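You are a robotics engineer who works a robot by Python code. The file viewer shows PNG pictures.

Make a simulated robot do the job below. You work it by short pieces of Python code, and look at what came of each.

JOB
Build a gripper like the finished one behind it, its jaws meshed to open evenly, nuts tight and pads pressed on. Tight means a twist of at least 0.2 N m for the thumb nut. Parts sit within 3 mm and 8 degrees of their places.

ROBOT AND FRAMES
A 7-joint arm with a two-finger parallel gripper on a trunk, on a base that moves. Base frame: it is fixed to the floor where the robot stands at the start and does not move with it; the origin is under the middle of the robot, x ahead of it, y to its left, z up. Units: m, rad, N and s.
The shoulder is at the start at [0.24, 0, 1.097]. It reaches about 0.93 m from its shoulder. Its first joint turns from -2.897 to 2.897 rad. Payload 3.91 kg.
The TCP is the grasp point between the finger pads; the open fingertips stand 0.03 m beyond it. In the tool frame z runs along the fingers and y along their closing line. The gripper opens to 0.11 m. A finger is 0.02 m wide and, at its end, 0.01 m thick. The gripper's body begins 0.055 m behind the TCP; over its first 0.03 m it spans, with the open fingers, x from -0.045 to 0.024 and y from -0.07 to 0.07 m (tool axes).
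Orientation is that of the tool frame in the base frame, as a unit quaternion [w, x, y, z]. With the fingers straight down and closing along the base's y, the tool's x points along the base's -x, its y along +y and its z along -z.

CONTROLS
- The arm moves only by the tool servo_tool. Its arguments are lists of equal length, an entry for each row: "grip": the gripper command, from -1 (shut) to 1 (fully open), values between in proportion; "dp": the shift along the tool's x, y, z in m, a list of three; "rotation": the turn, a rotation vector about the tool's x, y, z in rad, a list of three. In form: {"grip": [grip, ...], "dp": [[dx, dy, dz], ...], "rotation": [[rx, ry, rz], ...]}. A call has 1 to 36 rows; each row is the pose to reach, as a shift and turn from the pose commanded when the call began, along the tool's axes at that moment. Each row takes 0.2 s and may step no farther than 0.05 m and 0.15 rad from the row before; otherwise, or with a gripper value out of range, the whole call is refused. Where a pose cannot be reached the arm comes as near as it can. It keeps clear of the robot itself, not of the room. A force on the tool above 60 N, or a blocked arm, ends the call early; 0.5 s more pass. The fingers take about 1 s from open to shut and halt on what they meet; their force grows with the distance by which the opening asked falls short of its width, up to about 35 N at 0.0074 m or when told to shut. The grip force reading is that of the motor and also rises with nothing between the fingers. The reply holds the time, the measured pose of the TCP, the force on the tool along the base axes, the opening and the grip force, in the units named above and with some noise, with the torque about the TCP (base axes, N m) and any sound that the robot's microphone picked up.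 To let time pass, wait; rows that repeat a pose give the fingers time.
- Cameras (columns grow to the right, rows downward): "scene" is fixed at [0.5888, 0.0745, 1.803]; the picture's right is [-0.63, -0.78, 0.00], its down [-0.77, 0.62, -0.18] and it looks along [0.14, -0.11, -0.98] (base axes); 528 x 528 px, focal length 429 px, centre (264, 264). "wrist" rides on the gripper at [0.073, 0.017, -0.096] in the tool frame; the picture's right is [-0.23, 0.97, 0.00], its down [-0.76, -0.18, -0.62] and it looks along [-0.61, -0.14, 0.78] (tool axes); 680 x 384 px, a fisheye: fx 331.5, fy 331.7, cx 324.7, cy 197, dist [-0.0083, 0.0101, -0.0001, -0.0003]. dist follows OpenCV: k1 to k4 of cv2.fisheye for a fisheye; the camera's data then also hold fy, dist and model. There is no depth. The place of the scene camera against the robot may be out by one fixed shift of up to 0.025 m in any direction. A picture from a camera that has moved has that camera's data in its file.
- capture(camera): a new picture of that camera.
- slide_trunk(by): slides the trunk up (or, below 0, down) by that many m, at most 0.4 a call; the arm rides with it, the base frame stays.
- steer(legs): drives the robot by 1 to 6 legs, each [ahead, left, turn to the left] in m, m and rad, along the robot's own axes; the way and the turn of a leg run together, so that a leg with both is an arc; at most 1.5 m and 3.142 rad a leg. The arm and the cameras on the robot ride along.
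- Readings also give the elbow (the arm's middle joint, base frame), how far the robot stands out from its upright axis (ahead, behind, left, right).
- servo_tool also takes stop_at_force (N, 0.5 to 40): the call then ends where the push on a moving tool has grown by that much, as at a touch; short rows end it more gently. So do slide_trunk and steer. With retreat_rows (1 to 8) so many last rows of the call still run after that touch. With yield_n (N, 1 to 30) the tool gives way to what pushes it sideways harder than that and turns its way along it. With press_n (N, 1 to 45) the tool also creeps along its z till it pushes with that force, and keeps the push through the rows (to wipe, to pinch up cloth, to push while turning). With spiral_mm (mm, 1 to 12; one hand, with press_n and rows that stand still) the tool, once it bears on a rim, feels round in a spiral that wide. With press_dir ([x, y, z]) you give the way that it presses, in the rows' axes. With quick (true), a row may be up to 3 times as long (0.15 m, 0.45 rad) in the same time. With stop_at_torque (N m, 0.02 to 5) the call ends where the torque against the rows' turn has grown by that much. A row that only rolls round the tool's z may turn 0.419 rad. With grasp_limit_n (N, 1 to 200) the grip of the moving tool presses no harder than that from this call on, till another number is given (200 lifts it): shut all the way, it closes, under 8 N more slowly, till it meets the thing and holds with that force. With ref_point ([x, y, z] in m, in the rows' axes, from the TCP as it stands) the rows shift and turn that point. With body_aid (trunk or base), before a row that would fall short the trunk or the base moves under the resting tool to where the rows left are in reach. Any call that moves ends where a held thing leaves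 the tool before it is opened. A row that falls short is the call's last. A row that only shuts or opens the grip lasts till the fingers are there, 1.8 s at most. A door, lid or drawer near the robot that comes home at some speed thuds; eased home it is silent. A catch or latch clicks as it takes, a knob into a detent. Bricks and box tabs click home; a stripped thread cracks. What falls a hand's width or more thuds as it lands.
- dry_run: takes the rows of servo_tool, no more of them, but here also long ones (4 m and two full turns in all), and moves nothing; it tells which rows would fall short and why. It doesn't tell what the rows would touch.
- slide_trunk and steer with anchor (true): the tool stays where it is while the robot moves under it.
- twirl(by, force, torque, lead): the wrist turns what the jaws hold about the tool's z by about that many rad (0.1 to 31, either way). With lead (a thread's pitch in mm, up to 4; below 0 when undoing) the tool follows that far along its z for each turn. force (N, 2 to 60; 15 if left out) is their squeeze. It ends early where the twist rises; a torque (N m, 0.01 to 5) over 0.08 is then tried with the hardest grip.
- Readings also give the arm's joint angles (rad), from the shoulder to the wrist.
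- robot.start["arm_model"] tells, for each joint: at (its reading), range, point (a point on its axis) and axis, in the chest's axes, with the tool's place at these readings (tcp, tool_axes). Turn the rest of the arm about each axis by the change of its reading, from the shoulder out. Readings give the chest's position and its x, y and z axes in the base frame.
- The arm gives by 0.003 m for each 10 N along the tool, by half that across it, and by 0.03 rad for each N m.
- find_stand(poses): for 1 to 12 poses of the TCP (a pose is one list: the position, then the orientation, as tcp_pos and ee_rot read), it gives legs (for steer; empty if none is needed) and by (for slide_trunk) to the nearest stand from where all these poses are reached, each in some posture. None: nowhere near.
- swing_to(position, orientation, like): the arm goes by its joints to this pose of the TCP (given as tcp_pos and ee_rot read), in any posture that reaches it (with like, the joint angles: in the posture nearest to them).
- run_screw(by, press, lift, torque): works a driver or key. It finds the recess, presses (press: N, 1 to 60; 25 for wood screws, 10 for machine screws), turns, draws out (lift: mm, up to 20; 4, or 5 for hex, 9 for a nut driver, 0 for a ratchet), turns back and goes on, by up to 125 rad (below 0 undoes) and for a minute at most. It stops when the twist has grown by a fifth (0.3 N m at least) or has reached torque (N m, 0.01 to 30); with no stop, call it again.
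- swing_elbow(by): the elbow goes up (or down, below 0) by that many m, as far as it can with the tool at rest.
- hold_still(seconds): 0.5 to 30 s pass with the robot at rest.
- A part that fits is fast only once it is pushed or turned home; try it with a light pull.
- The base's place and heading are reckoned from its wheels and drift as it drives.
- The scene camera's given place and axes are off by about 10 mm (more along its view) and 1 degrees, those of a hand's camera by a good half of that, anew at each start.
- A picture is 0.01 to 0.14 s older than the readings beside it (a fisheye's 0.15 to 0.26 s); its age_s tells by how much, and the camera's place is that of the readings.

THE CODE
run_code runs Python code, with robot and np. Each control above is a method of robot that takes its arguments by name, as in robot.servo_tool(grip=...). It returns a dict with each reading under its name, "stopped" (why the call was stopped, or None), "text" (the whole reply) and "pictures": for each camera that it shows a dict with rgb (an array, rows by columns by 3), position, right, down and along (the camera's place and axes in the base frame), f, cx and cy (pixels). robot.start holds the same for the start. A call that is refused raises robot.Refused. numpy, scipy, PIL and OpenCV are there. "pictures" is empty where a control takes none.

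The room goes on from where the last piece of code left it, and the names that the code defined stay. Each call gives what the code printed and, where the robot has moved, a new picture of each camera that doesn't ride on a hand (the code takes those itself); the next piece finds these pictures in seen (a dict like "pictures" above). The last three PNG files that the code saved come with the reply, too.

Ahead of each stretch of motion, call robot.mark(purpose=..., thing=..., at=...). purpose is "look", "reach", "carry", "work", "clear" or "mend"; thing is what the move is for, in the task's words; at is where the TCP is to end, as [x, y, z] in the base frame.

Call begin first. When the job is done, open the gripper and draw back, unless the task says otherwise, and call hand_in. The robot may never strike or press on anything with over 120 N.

Request:
begin()

```text
The code runs in /workdir/runs/start0.
time_s: 0.0
tcp_pos: [0.4678, 0.2046, 1.1118]
ee_rot: [0.0, 0.001, 1.0, 0.0]
contact_force: [-0.1, 0.6, -0.3]
moment: [0.03, 0.01, 0.03]
gripper_width: 0.1102
grip_force: 0.0
joint angles: [-1.829, 1.682, 0.929, 2.243, -2.093, -1.977, -0.56]
elbow: [0.1743, 0.3518, 1.1584]
trunk travel left (down, up): [-0.612, 0.07]
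robot x, y, heading: [0.0001, -0.0003, -0.001]
stands out: [0.517, 0.34, 0.424, 0.34]
chest position: [0.1402, -0.0, 1.097]
chest axes: [[1.0, 0.0, 0.0], [0.0, 1.0, 0.0], [0.0, 0.0, 1.0]]
at 0 s; pictures: scene
```

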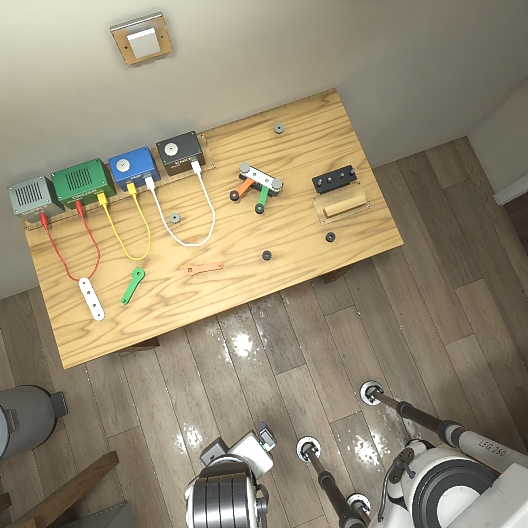

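```python
from PIL import Image
import cv2
s=robot.start
print({k:v for k,v in s.items() if k not in('pictures','text')})
p=s['pictures']['scene']
print({k:v for k,v in p.items() if k!='rgb'})
im=Image.fromarray(p['rgb'])
im.crop((210,110,400,280)).resize((1140,1020),Image.LANCZOS).save('a.png')
im.crop((50,190,290,340)).resize((1440,900),Image.LANCZOS).save('b.png')
r=robot.capture(camera='wrist')
print(r['text'])
Image.fromarray(r['pictures']['wrist']['rgb']).save('c.png')
print({k:v for k,v in r['pictures']['wrist'].items() if k!='rgb'})
```

```text
{'stopped': None, 'time_s': 0.0, 'tcp_pos': [0.4678, 0.2046, 1.1118], 'ee_rot': [0.0, 0.001, 1.0, 0.0], 'contact_force': [-0.1, 0.6, -0.3], 'moment': [0.03, 0.01, 0.03], 'gripper_width': 0.1102, 'grip_force': 0.0, 'joint angles': [-1.829, 1.682, 0.929, 2.243, -2.093, -1.977, -0.56], 'elbow': [0.1743, 0.3518, 1.1584], 'trunk travel left (down, up)': [-0.612, 0.07], 'robot x, y, heading': [0.0001, -0.0003, -0.001], 'stands out': [0.517, 0.34, 0.424, 0.34], 'chest position': [0.1402, -0.0, 1.097], 'chest axes': [[1.0, 0.0, 0.0], [0.0, 1.0, 0.0], [0.0, 0.0, 1.0]], 'arm_model': {'at': [-1.82928, 1.68337, 0.92939, 2.2424, -2.09265, -1.97711, -0.56077], 'range': [[-2.86234, 2.86234], [-1.15192, 2.16421], [-2.56563, 2.56563], [0.03491, 2.56563], [-2.86234, 2.86234], [-2.00713, 2.00713], [-3.00197, 3.00197]], 'point': [[0.1, 0.0, 0.1], [0.1, 0.0, 0.0], [0.0726, 0.1038, 0.0121], [0.0365, 0.3508, 0.0614], [0.1365, 0.3241, 0.1231], [0.3269, 0.2046, 0.22], [0.3269, 0.2046, 0.15]], 'axis': [[0.0, 0.0, -1.0], [0.9668, 0.2556, 0.0], [-0.254, 0.9607, 0.1123], [0.5555, 0.2399, -0.7962], [0.7779, -0.4883, 0.3956], [-0.5316, -0.847, -0.0001], [0.0003, -0.0001, -1.0]], 'slides': [False, False, False, False, False, False, False], 'tcp': [0.327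, 0.2046, 0.015], 'tool_axes': [[-1.0, -0.0003, -0.0003], [-0.0003, 1.0, -0.0001], [0.0003, -0.0001, -1.0]]}}
{'position': array([0.5888, 0.0745, 1.803 ]), 'right': array([-0.6272, -0.7788,  0.    ]), 'down': array([-0.766 ,  0.6169, -0.1811]), 'along': array([ 0.141 , -0.1136, -0.9835]), 'f': 428.9, 'cx': 264.0, 'cy': 264.0, 'age_s': 0.078}
taken
{'position': array([0.3952, 0.2226, 1.2074]), 'right': array([ 0.2282,  0.9736, -0.0012]), 'down': array([ 0.7605, -0.1774,  0.6246]), 'along': array([ 0.6079, -0.1435, -0.7809]), 'f': 331.5, 'cx': 324.7, 'cy': 197.0, 'fy': 331.7, 'dist': array([-0.0083,  0.0101, -0.0001, -0.0003]), 'model': 'fisheye', 'age_s': 0.206}
at 0 s; pictures: a.png, b.png, c.png
```

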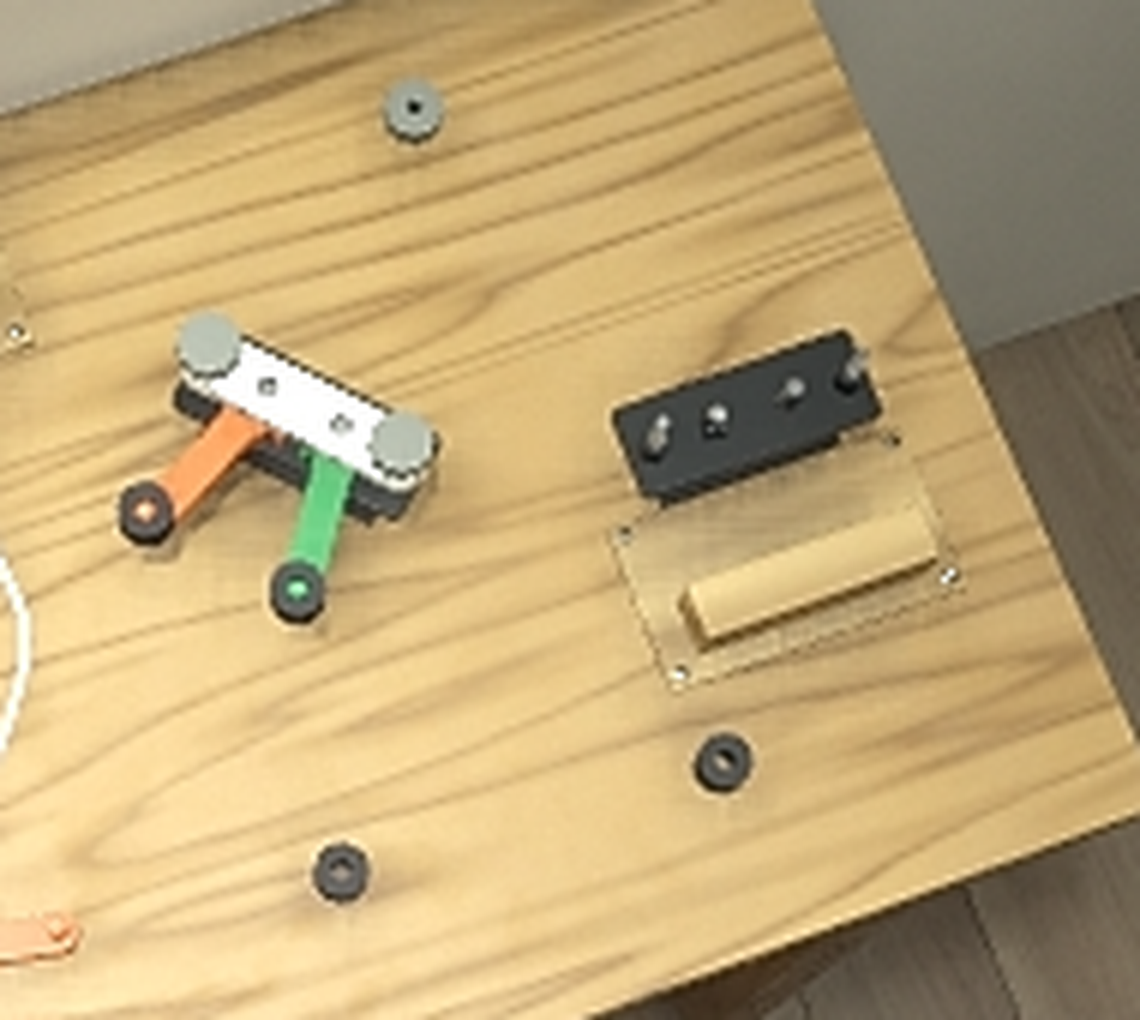

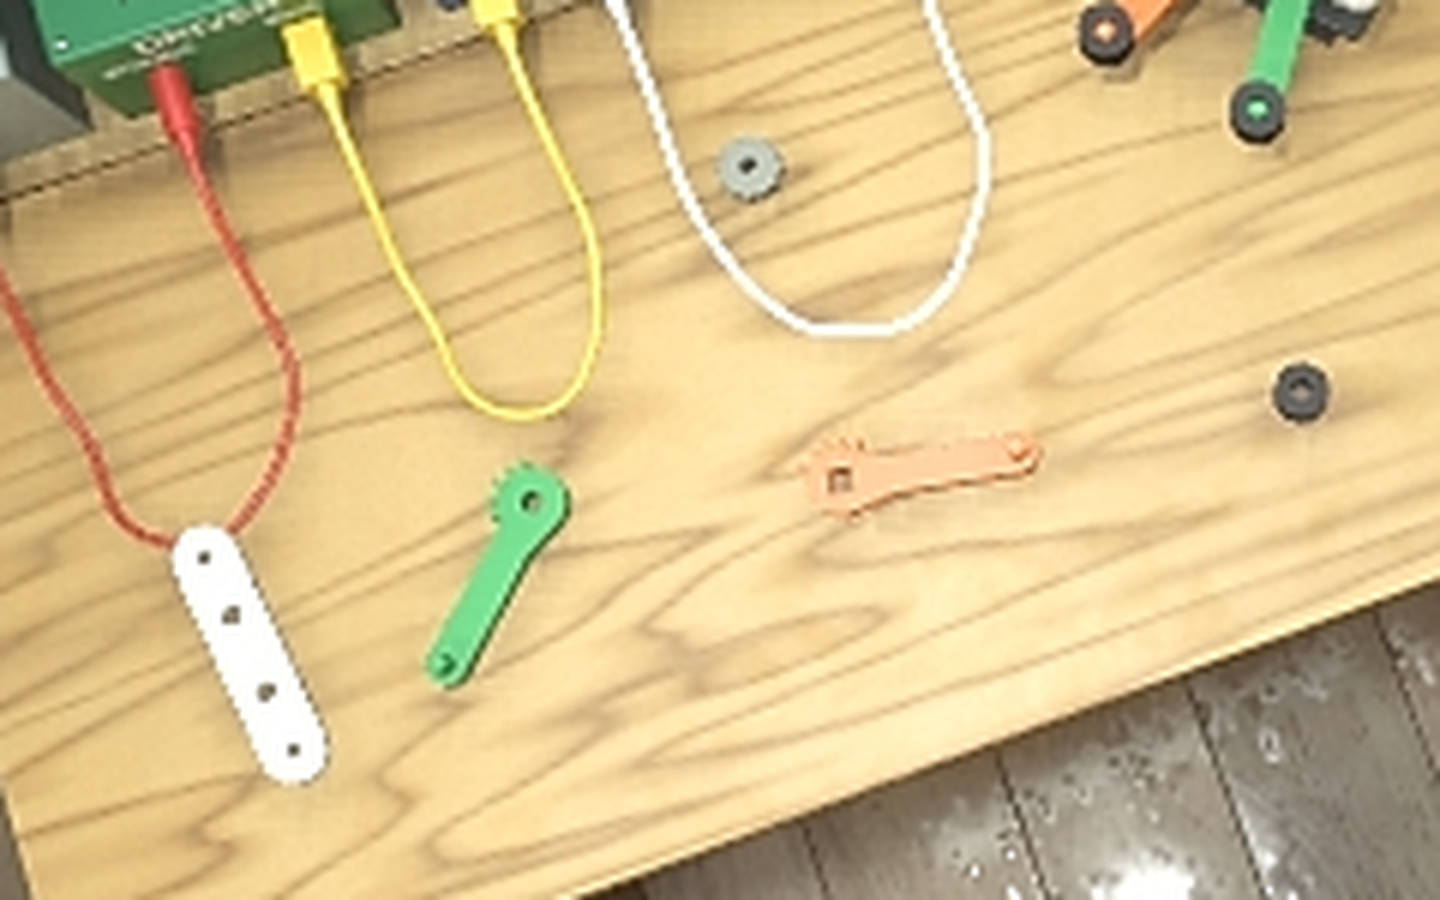

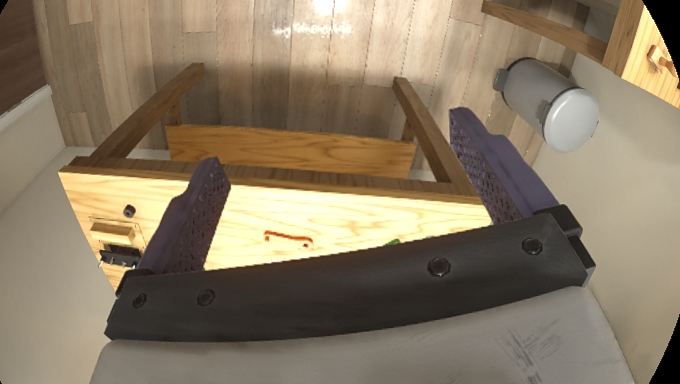

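```python
from scipy.spatial.transform import Rotation as Rot
def ray(p,u,v):
    if p.get('model')=='fisheye':
        K=np.array([[p['f'],0,p['cx']],[0,p['fy'],p['cy']],[0,0,1.]])
        x,y=cv2.fisheye.undistortPoints(np.array([[[u,v]]],float),K,np.array(p['dist'],float))[0,0]
    else:
        x,y=(u-p['cx'])/p['f'],(v-p['cy'])/p['f']
    d=x*np.array(p['right'])+y*np.array(p['down'])+np.array(p['along'])
    return np.array(p['position']),d/np.linalg.norm(d)
def onz(p,u,v,z):
    o,d=ray(p,u,v); return o+d*(z-o[2])/d[2]
def proj(p,X):
    X=np.atleast_2d(np.array(X,float))-np.array(p['position'])
    c=np.stack([X@np.array(p['right']),X@np.array(p['down']),X@np.array(p['along'])],1)
    if p.get('model')=='fisheye':
        r=np.hypot(c[:,0],c[:,1]); th=np.arctan2(r,c[:,2]); k=p['dist']
        td=th*(1+k[0]*th**2+k[1]*th**4+k[2]*th**6+k[3]*th**8)
        s_=td/np.maximum(r,1e-12)
        return np.stack([p['cx']+p['f']*c[:,0]*s_,p['cy']+p['fy']*c[:,1]*s_],1)
    return np.stack([p['cx']+p['f']*c[:,0]/c[:,2],p['cy']+p['f']*c[:,1]/c[:,2]],1)
def tri(obs):
    A=np.zeros((3,3));b=np.zeros(3);R=[]
    for p,u,v in obs:
        o,d=ray(p,u,v);M=np.eye(3)-np.outer(d,d);A+=M;b+=M@o;R.append((o,M))
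    X=np.linalg.solve(A,b)
    return X,[float(np.linalg.norm(M@(X-o))) for o,M in R]
def cap(cam,n=1):
    ims=[]
    for i in range(n):
        p=robot.capture(camera=cam)['pictures'][cam]; ims.append(p['rgb'].astype(np.float32))
    p=dict(p); p['rgb']=np.clip(np.mean(ims,0)+.5,0,255).astype(np.uint8); return p
def crop(p,box,k,name,grid=None):
    im=Image.fromarray(p['rgb']).crop(box).resize(((box[2]-box[0])*k,(box[3]-box[1])*k),Image.BICUBIC)
    im.save(name)
np.set_printoptions(precision=4,suppress=True)
S0=cap('scene',8); W0=cap('wrist',8)
print(tri([(S0,403,244),(W0,60,171)]))
print(tri([(S0,330.5,237),(W0,129.5,211)]))
print(tri([(S0,220,265.5),(W0,267,238)]))
crop(S0,(0,0,528,528),2,'a.png')
crop(W0,(50,150,350,300),5,'b.png')
crop(S0,(295,150,385,250),12,'c.png')
```

```text
(array([ 0.5525, -0.3433,  0.7811]), [0.009223514831175325, 0.009223514831175315])
(array([ 0.6759, -0.2162,  0.7914]), [0.010693839867877652, 0.010693839867877534])
(array([0.7906, 0.0331, 0.7954]), [0.010737627453042263, 0.010737627453042341])
at 0 s; pictures: a.png, b.png, c.png
```

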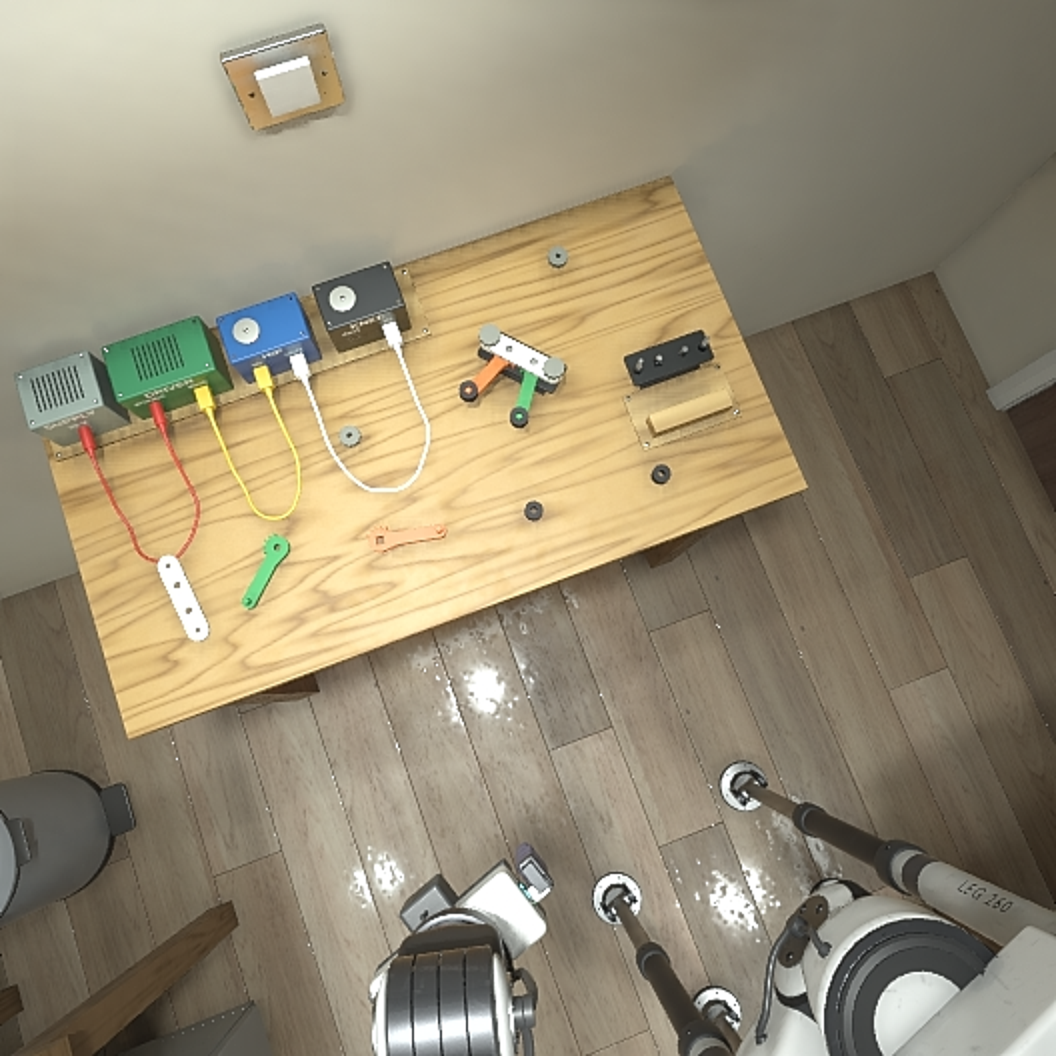

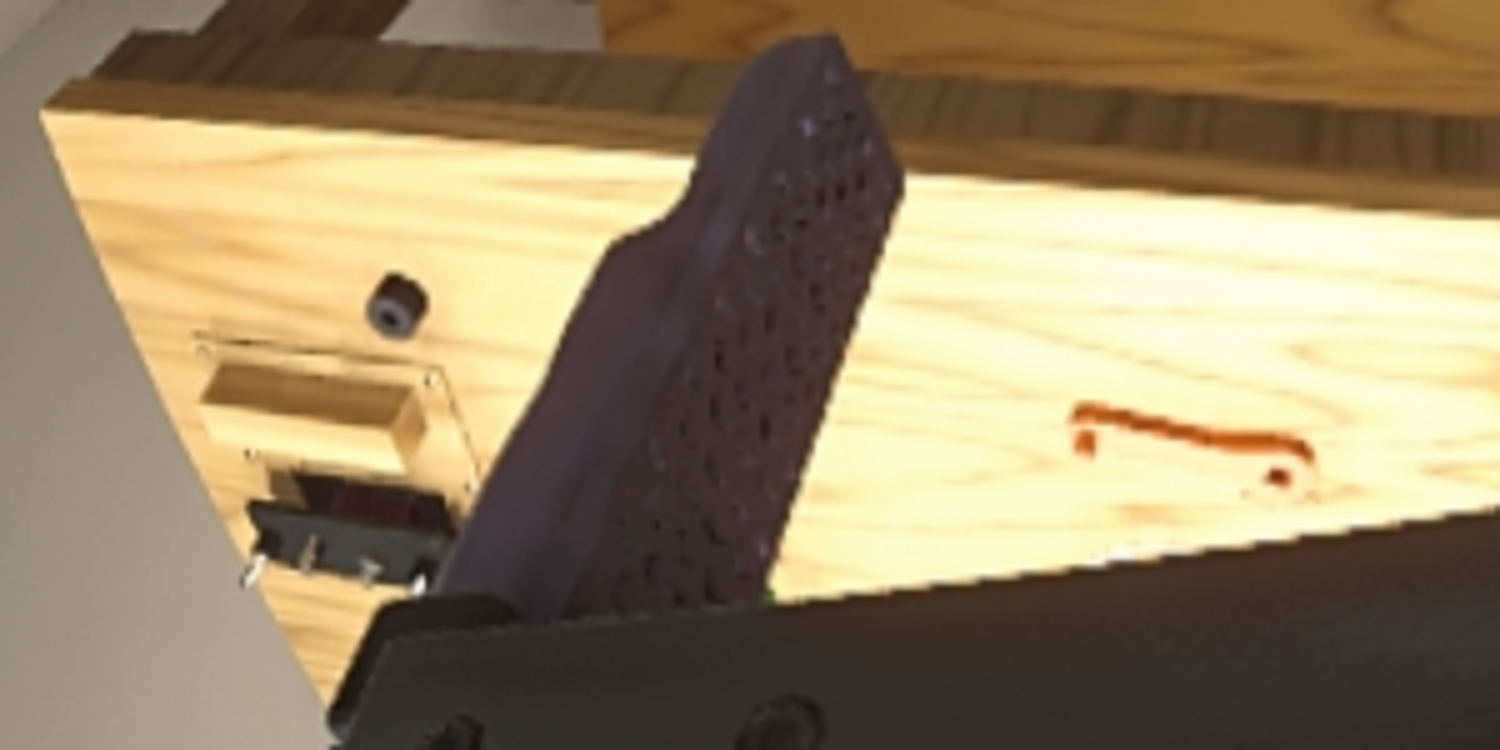

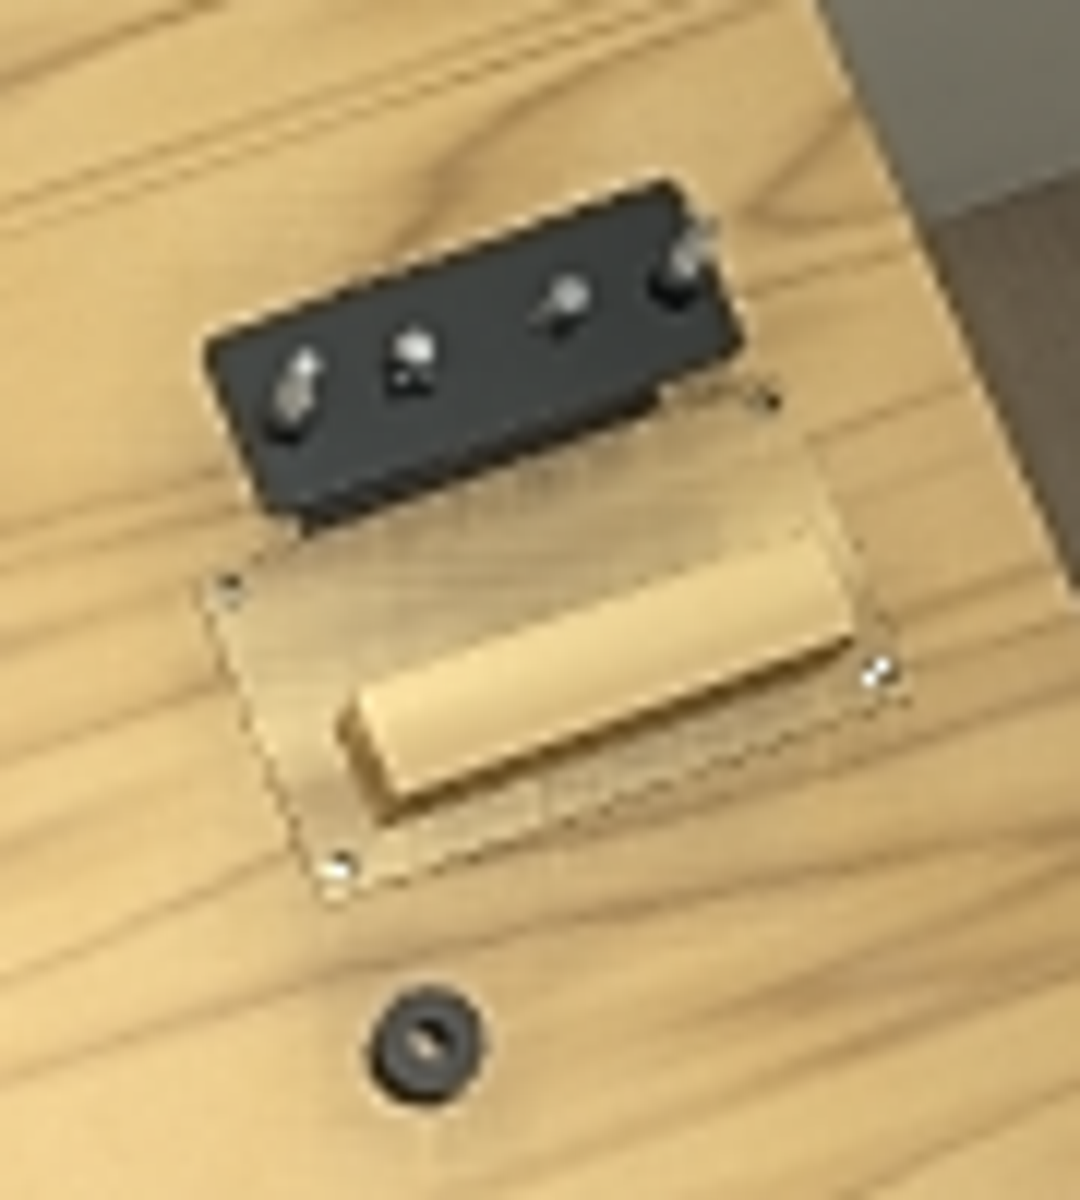

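```python
Z=0.78
pts=dict(cFR=(403,244,0),cFL=(64,369,0),cBR=(335,88,0),
 o_hole=(190,270,.008),o_peg=(220,265.5,.02),g_hole=(138.5,273.5,.008),g_peg=(123.5,300.5,.02),
 cov0=(84,282.8,.005),cov1=(88.5,292.5,.005),cov2=(94.5,305.2,.005),cov3=(99,315,.005),
 nut1=(175,217.6,.015),nut2=(279,127.8,.015),pad1=(267,255.2,.015),pad2=(330.6,236.8,.015),
 studL=(320.6,180.2,.07),shaft=(329.6,179,.055),pin=(342.4,174.5,.055),studR=(353.8,169.3,.07),
 bl1=(324.6,208,.035),bl2=(328.3,216.3,.035),bl3=(366.3,202.7,.035),
 mL=(245,167.5,.07),mR=(277,183.3,.07),m1=(254.5,174.3,.055),m2=(267,180.7,.055),mpo=(234.2,195,.055),mpg=(259.6,208.2,.055))
P={k:onz(S0,u,v,Z+h) for k,(u,v,h) in pts.items()}
for k,v in P.items(): print(k,v)
d=lambda a,b:(np.linalg.norm((P[a]-P[b])[:2]),np.degrees(np.arctan2(*(P[b]-P[a])[1::-1])))
for a,b in [('cFR','cFL'),('cFR','cBR'),('o_hole','o_peg'),('g_hole','g_peg'),('cov0','cov3'),('cov1','cov2'),('studL','studR'),('shaft','pin'),('mL','mR'),('m1','m2'),('m1','mpo'),('m2','mpg'),('mpo','mpg')]: print(a,b,d(a,b))
crop(S0,(220,150,300,225),14,'a.png')
crop(S0,(175,250,235,285),20,'b.png')
crop(S0,(70,255,160,330),14,'c.png')
```

```text
cFR [ 0.5609 -0.3397  0.78  ]
cFL [0.8336 0.4732 0.78  ]
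cBR [ 0.9843 -0.4832  0.78  ]
o_hole [0.8343 0.1048 0.788 ]
o_peg [0.7953 0.0423 0.8   ]
g_hole [0.9049 0.206  0.788 ]
g_peg [0.8712 0.2693 0.8   ]
cov0 [0.9694 0.3212 0.785 ]
cov1 [0.9434 0.3261 0.785 ]
cov2 [0.9095 0.3323 0.785 ]
cov3 [0.8838 0.3372 0.785 ]
nut1 [0.959  0.0549 0.795 ]
nut2 [ 0.9832 -0.2921  0.795 ]
pad1 [ 0.7455 -0.061   0.795 ]
pad2 [ 0.6844 -0.2093  0.795 ]
studL [ 0.7978 -0.2641  0.85  ]
shaft [ 0.7899 -0.2881  0.835 ]
pin [ 0.7794 -0.3193  0.835 ]
studR [ 0.7694 -0.3425  0.85  ]
bl1 [ 0.7457 -0.2386  0.815 ]
bl2 [ 0.7243 -0.2321  0.815 ]
bl3 [ 0.6929 -0.3253  0.815 ]
mL [ 0.9336 -0.1458  0.85  ]
mR [ 0.8559 -0.1797  0.85  ]
m1 [ 0.9113 -0.1562  0.835 ]
m2 [ 0.8801 -0.1693  0.835 ]
mpo [ 0.901  -0.0865  0.835 ]
mpg [ 0.838  -0.1129  0.835 ]
cFR cFL (np.float64(0.8573797304007295), np.float64(71.45860669069661))
cFR cBR (np.float64(0.4470304021520191), np.float64(-18.72965988420984))
o_hole o_peg (np.float64(0.07357387540139945), np.float64(-121.96913739931414))
g_hole g_peg (np.float64(0.07171386182561681), np.float64(118.025681149431))
cov0 cov3 (np.float64(0.08709612601827511), np.float64(169.42403941964506))
cov1 cov2 (np.float64(0.034446417420380834), np.float64(169.71566890501265))
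studL studR (np.float64(0.08334994230246735), np.float64(-109.8892704134541))
shaft pin (np.float64(0.03287539645691533), np.float64(-108.67901357636711))
mL mR (np.float64(0.0848167932369127), np.float64(-156.39310398116922))
m1 m2 (np.float64(0.033885744155016946), np.float64(-157.23022769073845))
m1 mpo (np.float64(0.07046226060615944), np.float64(98.4399381591799))
m2 mpg (np.float64(0.07039111149588748), np.float64(126.77151857074544))
mpo mpg (np.float64(0.06835664300522387), np.float64(-157.2551288216529))
at 0 s; pictures: a.png, b.png, c.png
```

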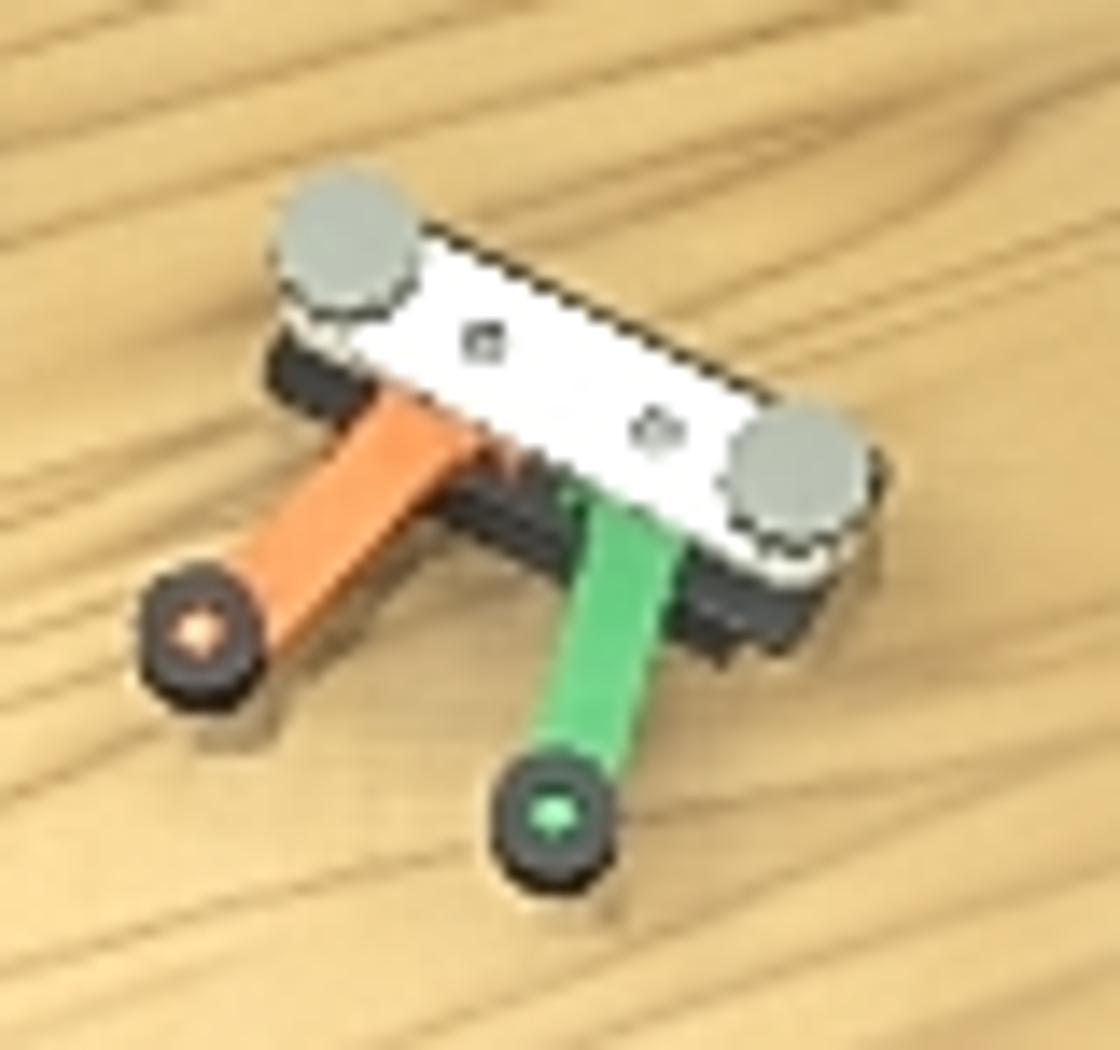

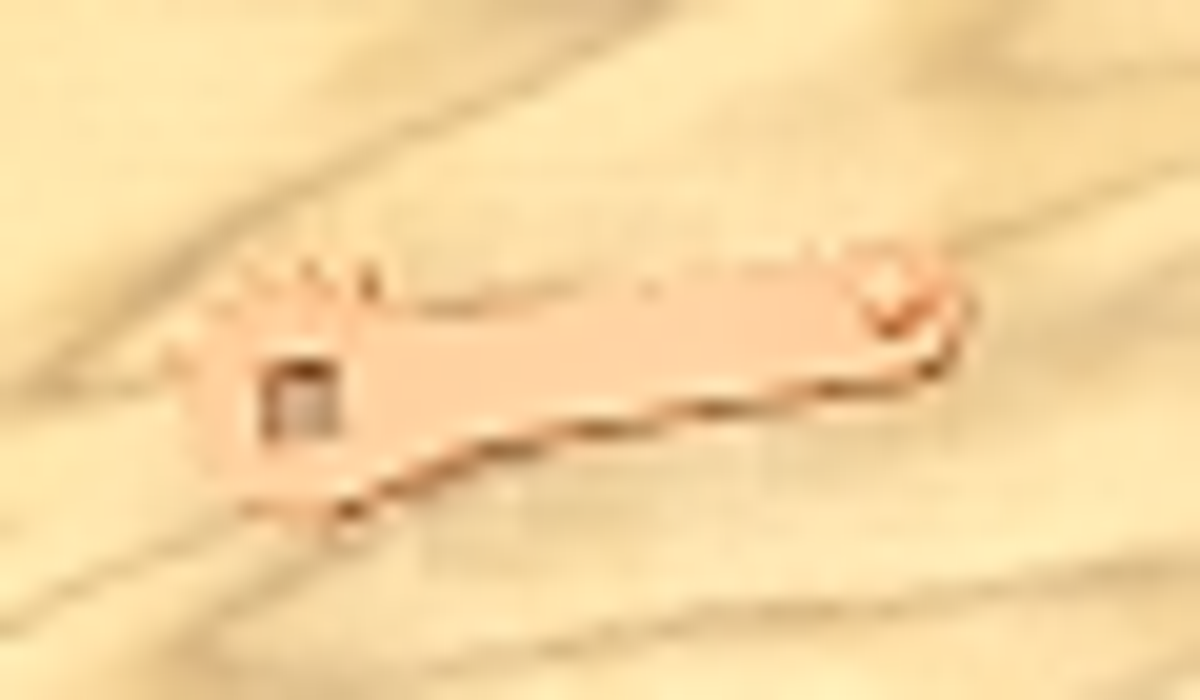

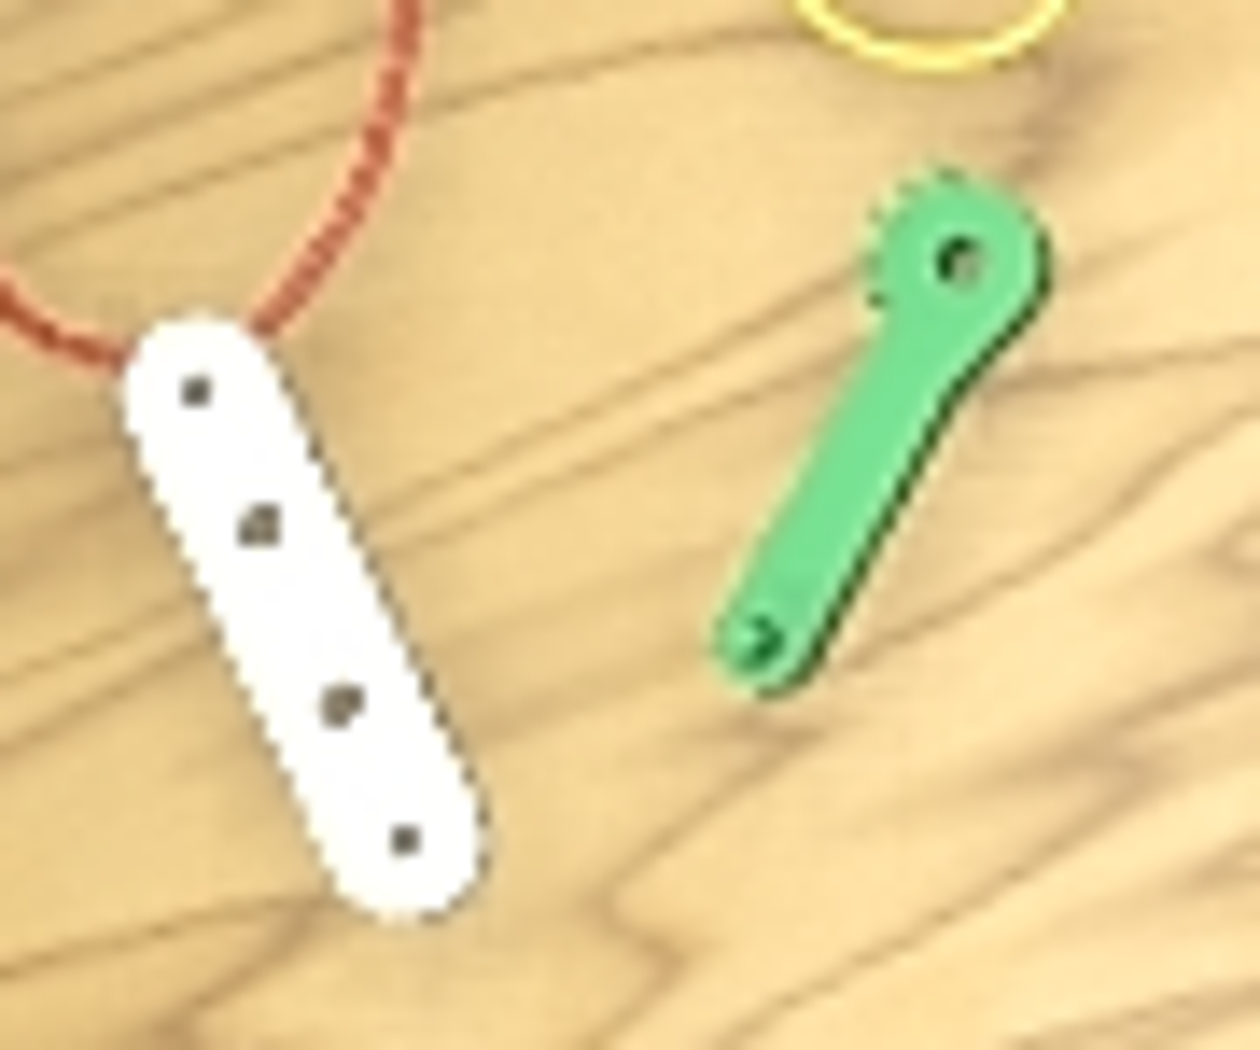

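```python
am=robot.start['arm_model']
Q0=np.array(am['at']);PT=np.array(am['point']);AX=np.array(am['axis']);AX/=np.linalg.norm(AX,axis=1)[:,None];RG=np.array(am['range'])
def fk(q,full=False):
    R=np.eye(3);t=np.zeros(3);pp=[]
    for i in range(7):
        pp.append(R@PT[i]+t)
        Ri=Rot.from_rotvec(AX[i]*(q[i]-Q0[i])).as_matrix()
        t=t+R@(PT[i]-Ri@PT[i]);R=R@Ri
    o=(R@np.array(am['tcp'])+t,R@np.array(am['tool_axes']).T)
    return o+(np.array(pp),) if full else o
def Rh(h):
    h=np.radians(h);x=np.array([np.cos(h),np.sin(h),0]);z=np.array([0,0,-1.]);return np.stack([x,np.cross(z,x),z],1)
def quat(R):
    q=Rot.from_matrix(R).as_quat();return [float(q[3]),float(q[0]),float(q[1]),float(q[2])]
def q2R(q): return Rot.from_quat([q[1],q[2],q[3],q[0]]).as_matrix()
from scipy.optimize import least_squares
def ik(pos,R,q0,chest):
    def f(q):
        p,Rr=fk(q);return np.r_[(p+chest-pos)*100,Rot.from_matrix(Rr.T@R).as_rotvec()*30,(q-q0)*np.array([.1,.3,.1,.05,.1,.1,.01])]
    s=least_squares(f,np.clip(q0,RG[:,0]+1e-3,RG[:,1]-1e-3),bounds=(RG[:,0],RG[:,1]));return s.x,np.linalg.norm(s.fun[:6])
print('wall foot',onz(S0,467,136,0),onz(S0,375,168,0),onz(S0,0,299,0))
n=np.array([np.cos(np.radians(-18.6)),np.sin(np.radians(-18.6)),0])
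print([float(n@x) for x in (onz(S0,467,136,0),onz(S0,375,168,0),onz(S0,0,299,0),P['cBR'],P['cFR'],P['nut2'])])
chest=np.array([0.29,0,1.097])
T=[('o',(0.815,0.074,.81),58),('jo',(0.76,-0.27,.85),-33),('g',(0.888,0.238,.81),-62),('jg',(0.745,-0.316,.85),-5),('c',(0.926,0.329,.81),-10.6),('jc',(0.785,-0.304,.86),-108.7),('n1',(0.959,0.055,.81),-60),('n2',(0.983,-0.292,.81),-108),('p1',(0.745,-0.06,.81),-60),('p2',(0.684,-0.209,.81),-60)]
for qq in (np.array([-1,1.6,1.57,1.5,-1.57,-1.57,1.5]),np.array([-1,1.6,1.57,1.5,1.57,1.57,0])):
    for k,p_,h in T: print(k,*ik(np.array(p_),Rh(h),qq,chest))
print(robot.find_stand(poses=[list(p_)+quat(Rh(h)) for k,p_,h in T]))
q1,_=ik(np.array([0.815,0.074,.93]),Rh(58),np.array([-1,1.6,1.57,1.5,1.57,1.57,0]),chest)
a=fk(Q0)[0];b=fk(q1)[0]
for t in np.linspace(0,1,11):
    p_,R_=fk(Q0+(q1-Q0)*t);s_=np.clip((p_-a)@(b-a)/((b-a)@(b-a)),0,1);print(p_+chest,R_[:,2],np.linalg.norm(p_-a-s_*(b-a)))
```

```text
wall foot [ 0.7299 -1.2181  0.    ] [ 0.8759 -0.7921  0.    ] [1.4278 0.826  0.    ]
[1.080303144552314, 1.08276388823311, 1.0897751477489397, 1.0870204752230974, 0.6399912177215015, 1.0250023494361733]
o [-1.1772  1.5727  1.7937  2.0324 -1.472  -1.3707  1.2644] 0.00019794404360511003
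jo [-0.3458  1.5744  1.6836  1.9588 -1.5313 -1.465   2.1028] 0.0001931013831949045
g [-0.891   2.1642  2.5656  1.9801 -1.3381 -0.4421  3.002 ] 12.200655818180177
jg [-0.2181  1.5725  1.6808  1.8965 -1.5372 -1.466   1.5488] 0.0002325063633599378
c [-1.187   1.6166  1.8458  1.4038 -1.5708 -1.286   3.002 ] 4.983435043991255
jc [-0.1115  2.0305  2.0543  2.0525 -1.5705 -0.9617  3.002 ] 8.823735937773375
n1 [-0.7242  1.9325  2.1844  1.7986 -1.5706 -0.8958  3.002 ] 9.371350308353605
n2 [ 0.0754  2.0635  2.5656  1.7179 -1.414  -0.4691  3.002 ] 15.90542016521066
p1 [-0.9529  1.572   1.8193  2.2655 -1.4107 -1.3799  2.8611] 0.00020273841983224224
p2 [-0.504   1.5614  1.8139  2.2633 -1.4066 -1.3905  2.4135] 0.00023257840463023868
o [-1.1773  1.5727  1.7933  2.0325  1.6694  1.3712 -1.8771] 0.00019975164327832833
jo [-0.3459  1.5745  1.6833  1.9588  1.61    1.4654 -1.0387] 0.00019557744121050018
g [-1.2245  1.5614  1.7699  1.5753  1.5813  1.3719  0.7293] 0.00015873664046469054
jg [-0.2182  1.5727  1.6805  1.8966  1.6042  1.4664 -1.5928] 0.000234335356371311
c [-1.1435  1.5434  1.7608  1.1991  1.5269  1.384   0.131 ] 0.00013112255033053544
jc [-0.2484  1.5771  1.657   1.8129  1.5853  1.4857  0.3323] 0.00022187621901661377
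n1 [-0.8332  1.552   1.761   1.4882  1.5739  1.3798  0.3901] 0.00012382654836639003
n2 [-0.038   1.52    1.7355  0.9976  1.524   1.405   0.9251] 0.0005730112404685416
p1 [-0.9531  1.5719  1.8188  2.2656  1.7306  1.3805 -0.2804] 0.00020580440202616921
p2 [-0.5042  1.5613  1.8134  2.2634  1.7348  1.3912 -0.728 ] 0.0002376510426777861
{'stopped': None, 'text': 'legs: [[0.225, 0.0, 0.0]]\nby: 0.0', 'legs': [[0.225, 0.0, 0.0]], 'by': 0.0, 'pictures': {}}
[0.617  0.2046 1.112 ] [ 0.0003 -0.0001 -1.    ] 0.0
[0.7286 0.2173 1.1183] [ 0.4256  0.078  -0.9016] 0.09213541137911983
[0.8234 0.2224 1.1603] [ 0.7709  0.1305 -0.6235] 0.18800543821918825
[0.8869 0.2011 1.2209] [ 0.966   0.0662 -0.2498] 0.26776545280701886
[0.9134 0.1466 1.2723] [ 0.9853 -0.1485  0.0845] 0.31865214792413155
[0.9072 0.069  1.2876] [ 0.8501 -0.4653  0.2468] 0.3354362140479353
[ 0.8798 -0.0078  1.252 ] [ 0.6189 -0.7679  0.1654] 0.31747555452267906
[ 0.8467 -0.0557  1.1708] [ 0.3675 -0.9203 -0.1344] 0.266550701225351
[ 0.8216 -0.0553  1.0683] [ 0.1637 -0.8292 -0.5344] 0.1880203366747242
[ 0.8116 -0.0058  0.9784] [ 0.0439 -0.4913 -0.8699] 0.09337876408187303
[0.815 0.074 0.93 ] [-0.  0. -1.] 0.0
at 0 s; pictures: scene
```

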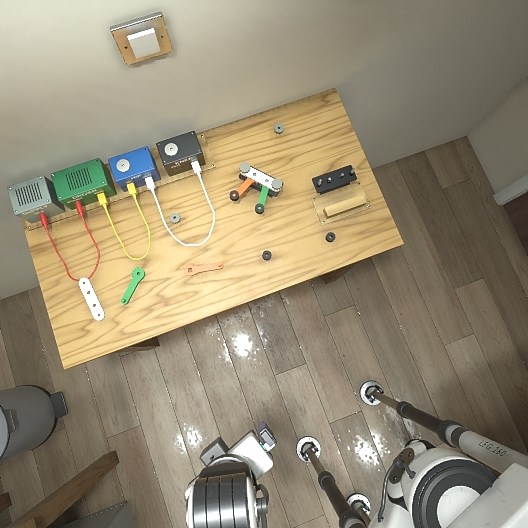

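```python
robot.mark(purpose='reach',thing='orange jaw',at=[0.815,0.074,0.812])
r=robot.steer(legs=[[0.18,0,0]]); print(r['text']); last=r
def pose(r=None):
    r=r or last; return np.array(r['tcp_pos']),q2R(r['ee_rot'])
def head(R): return float(np.degrees(np.arctan2(R[1,0],R[0,0])))
def g_of(w): return float(np.clip(w/0.055-1,-1,1))
for i in range(5):
    p=robot.capture(camera='wrist')['pictures']['wrist'];print(p['position'],p['along'],p['right'])
p=robot.capture(camera='scene');print(p.keys());print(p['pictures']['scene']['position'])
```

```text
time_s: 1.8
tcp_pos: [0.6518, 0.2057, 1.1121]
ee_rot: [0.0, 0.001, 1.0, 0.0]
contact_force: [0.0, 0.4, 0.6]
moment: [0.0, 0.01, 0.01]
gripper_width: 0.1102
grip_force: 0.0
joint angles: [-1.829, 1.682, 0.929, 2.243, -2.093, -1.977, -0.56]
elbow: [0.361, 0.3528, 1.1607]
trunk travel left (down, up): [-0.612, 0.07]
robot x, y, heading: [0.1804, 0.0049, 0.002]
stands out: [0.518, 0.34, 0.424, 0.34]
chest position: [0.3245, 0.0012, 1.0958]
chest axes: [[1.0, -0.0003, -0.0004], [0.0003, 1.0, 0.0], [0.0004, 0.0, 1.0]]
[0.5794 0.2222 1.2071] [ 0.6054 -0.1408 -0.7834] [ 0.2258  0.9741 -0.0006]
[0.5794 0.2222 1.2071] [ 0.6054 -0.1408 -0.7834] [ 0.2258  0.9741 -0.0006]
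[0.5794 0.2222 1.2071] [ 0.6054 -0.1408 -0.7834] [ 0.2258  0.9741 -0.0006]
[0.5794 0.2222 1.2071] [ 0.6054 -0.1408 -0.7834] [ 0.2258  0.9741 -0.0006]
[0.5794 0.2222 1.2071] [ 0.6054 -0.1408 -0.7834] [ 0.2258  0.9741 -0.0006]
dict_keys(['stopped', 'text', 'taken', 'pictures'])
[0.5888 0.0745 1.803 ]
at 2 s; pictures: scene
```

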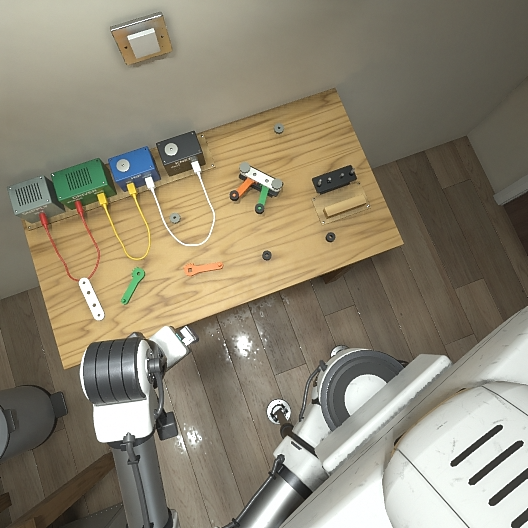

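```python
from scipy.spatial.transform import Slerp
V={}
CMD=[np.array([0.6516,0.2057,1.112]),np.array(am['tool_axes']).T]
CMD[1]=Rot.from_matrix(CMD[1]).as_matrix()
GRIP=[1.0]
LOG=[]
def snap(name,n=6):
    p=cap('wrist',n); p['tcp']=np.array(last['tcp_pos']);p['R']=q2R(last['ee_rot']);p['q']=np.array(last['joint angles']);p['cmd']=(CMD[0].copy(),CMD[1].copy());p['chest']=np.array(last['chest position']);p['w']=last['gripper_width'];p['trunk']=last['trunk travel left (down, up)']
    V[name]=p; return p
def plan(way,step=0.04,rstep=0.13,blend=0.04,ease=True):
    # way: list of (pos,heading or R); smooth path through the waypoints from the commanded pose
    Ps=[CMD[0]]+[np.array(w[0],float) for w in way]
    Rs=[CMD[1]]+[Rh(w[1]) if np.isscalar(w[1]) else w[1] for w in way]
    Rr=Rot.from_matrix(np.array(Rs))
    c=[max(np.linalg.norm(Ps[i+1]-Ps[i])/step,(Rr[i].inv()*Rr[i+1]).magnitude()/rstep,1e-6) for i in range(len(way))]
    s=np.r_[0,np.cumsum(c)];sl=Slerp(s,Rr);Ps=np.array(Ps)
    N=int(np.ceil(s[-1]));u=np.linspace(0,s[-1],N+1)
    pp=np.stack([np.interp(u,s,Ps[:,k]) for k in range(3)],1)
    if ease and N>1:
        k=np.array([.25,.5,.25])
        pad=lambda a:np.r_[a[:1],a[:1],a,a[-1:],a[-1:]]
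        u=np.convolve(pad(u),k,'valid');pp=np.stack([np.convolve(pad(pp[:,j]),k,'valid') for j in range(3)],1)
    return [(pp[i],sl(np.clip(u[i],0,s[-1])).as_matrix()) for i in range(1,len(u))]
def rows(path):
    dp=[(CMD[1].T@(p-CMD[0])).tolist() for p,R in path]
    ro=[Rot.from_matrix(CMD[1].T@R).as_rotvec().tolist() for p,R in path]
    return dp,ro
def brief(r):
    p,R=pose(r)
    print('t',r['time_s'],'tcp',p,'head %.2f'%head(R),'z',R[:,2],'F',r['contact_force'],'M',r['moment'],'w',r['gripper_width'],'gf',r['grip_force'],'stop',r['stopped'])
    print('   q',r['joint angles'],'trunk',r['trunk travel left (down, up)'],'tcp-cmd',p-CMD[0],'tcp-fk',p-fk(r['joint angles'])[0])
    known=('time_s','tcp_pos','ee_rot','contact_force','moment','gripper_width','grip_force','joint angles','elbow','trunk travel','robot x','stands out','chest')
    for l in r['text'].split('\n'):
        if not l.startswith(known): print('   >',l)
def run(path,grip=None,dry=False,**kw):
    global last
    dp,ro=rows(path);n=len(path)
    if grip is None: g=[GRIP[0]]*n
    elif np.isscalar(grip): g=[float(grip)]*n
    else: g=[float(x) for x in grip]
    if dry:
        r=robot.dry_run(grip=g,dp=dp,rotation=ro);print(n,'rows',r['text']);return r
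    r=robot.servo_tool(grip=g,dp=dp,rotation=ro,**kw);last=r;GRIP[0]=g[-1]
    if r['stopped'] or 'press_n' in kw or 'yield_n' in kw:
        CMD[0]=pose(r)[0];CMD[1]=path[-1][1] if (Rot.from_matrix(path[-1][1].T@pose(r)[1]).magnitude()<0.012) else pose(r)[1]
    else: CMD[0],CMD[1]=path[-1][0].copy(),path[-1][1].copy()
    LOG.append((CMD[0].copy(),CMD[1].copy(),{k:v for k,v in r.items() if k!='pictures'}))
    brief(r);return r
snap('w1')
pa=plan([((0.815,0.074,0.91),58)])
r=run(pa,dry=True)
```

```text
19 rows every row is in reach
at 2 s; pictures: scene
```

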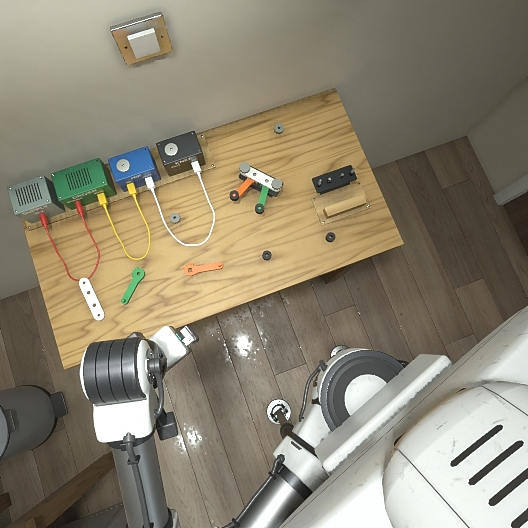

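```python
robot.mark(purpose='reach',thing='orange jaw',at=[0.815,0.074,0.812])
r=run(pa,grip=np.linspace(1,g_of(0.05),len(pa)))
p=snap('o1');crop(p,(0,0,680,384),2,'a.png');crop(V['w1'],(0,0,680,384),2,'b.png')
def camT(p):
    Rc=np.stack([p['right'],p['down'],p['along']],1)
    return p['R'].T@(p['position']-p['tcp']),p['R'].T@Rc
print(camT(p),camT(V['w1']))
```

```text
t 6.1 tcp [0.8162 0.0738 0.9096] head 57.90 z [ 0.  0. -1.] F [0.7, -0.3, -0.1] M [0.01, 0.01, -0.02] w 0.0499 gf 0.0 stop None
   q [-1.269, 1.557, 1.506, 2.173, -1.593, -1.632, 1.227] trunk [-0.612, 0.07] tcp-cmd [ 0.0012 -0.0002 -0.0004] tcp-fk [0.3253 0.0008 1.0943]
   > joints allow a turn about the tool's z of: [1.745, -4.189]
(array([ 0.0712,  0.0171, -0.0965]), array([[-0.2256, -0.7632, -0.6055],
       [ 0.9742, -0.1767, -0.1402],
       [ 0.    , -0.6215,  0.7834]])) (array([ 0.0724,  0.0164, -0.095 ]), array([[-0.2239, -0.7636, -0.6057],
       [ 0.9745, -0.175 , -0.1396],
       [ 0.0006, -0.6216,  0.7834]]))
at 6 s; pictures: scene, a.png, b.png
```

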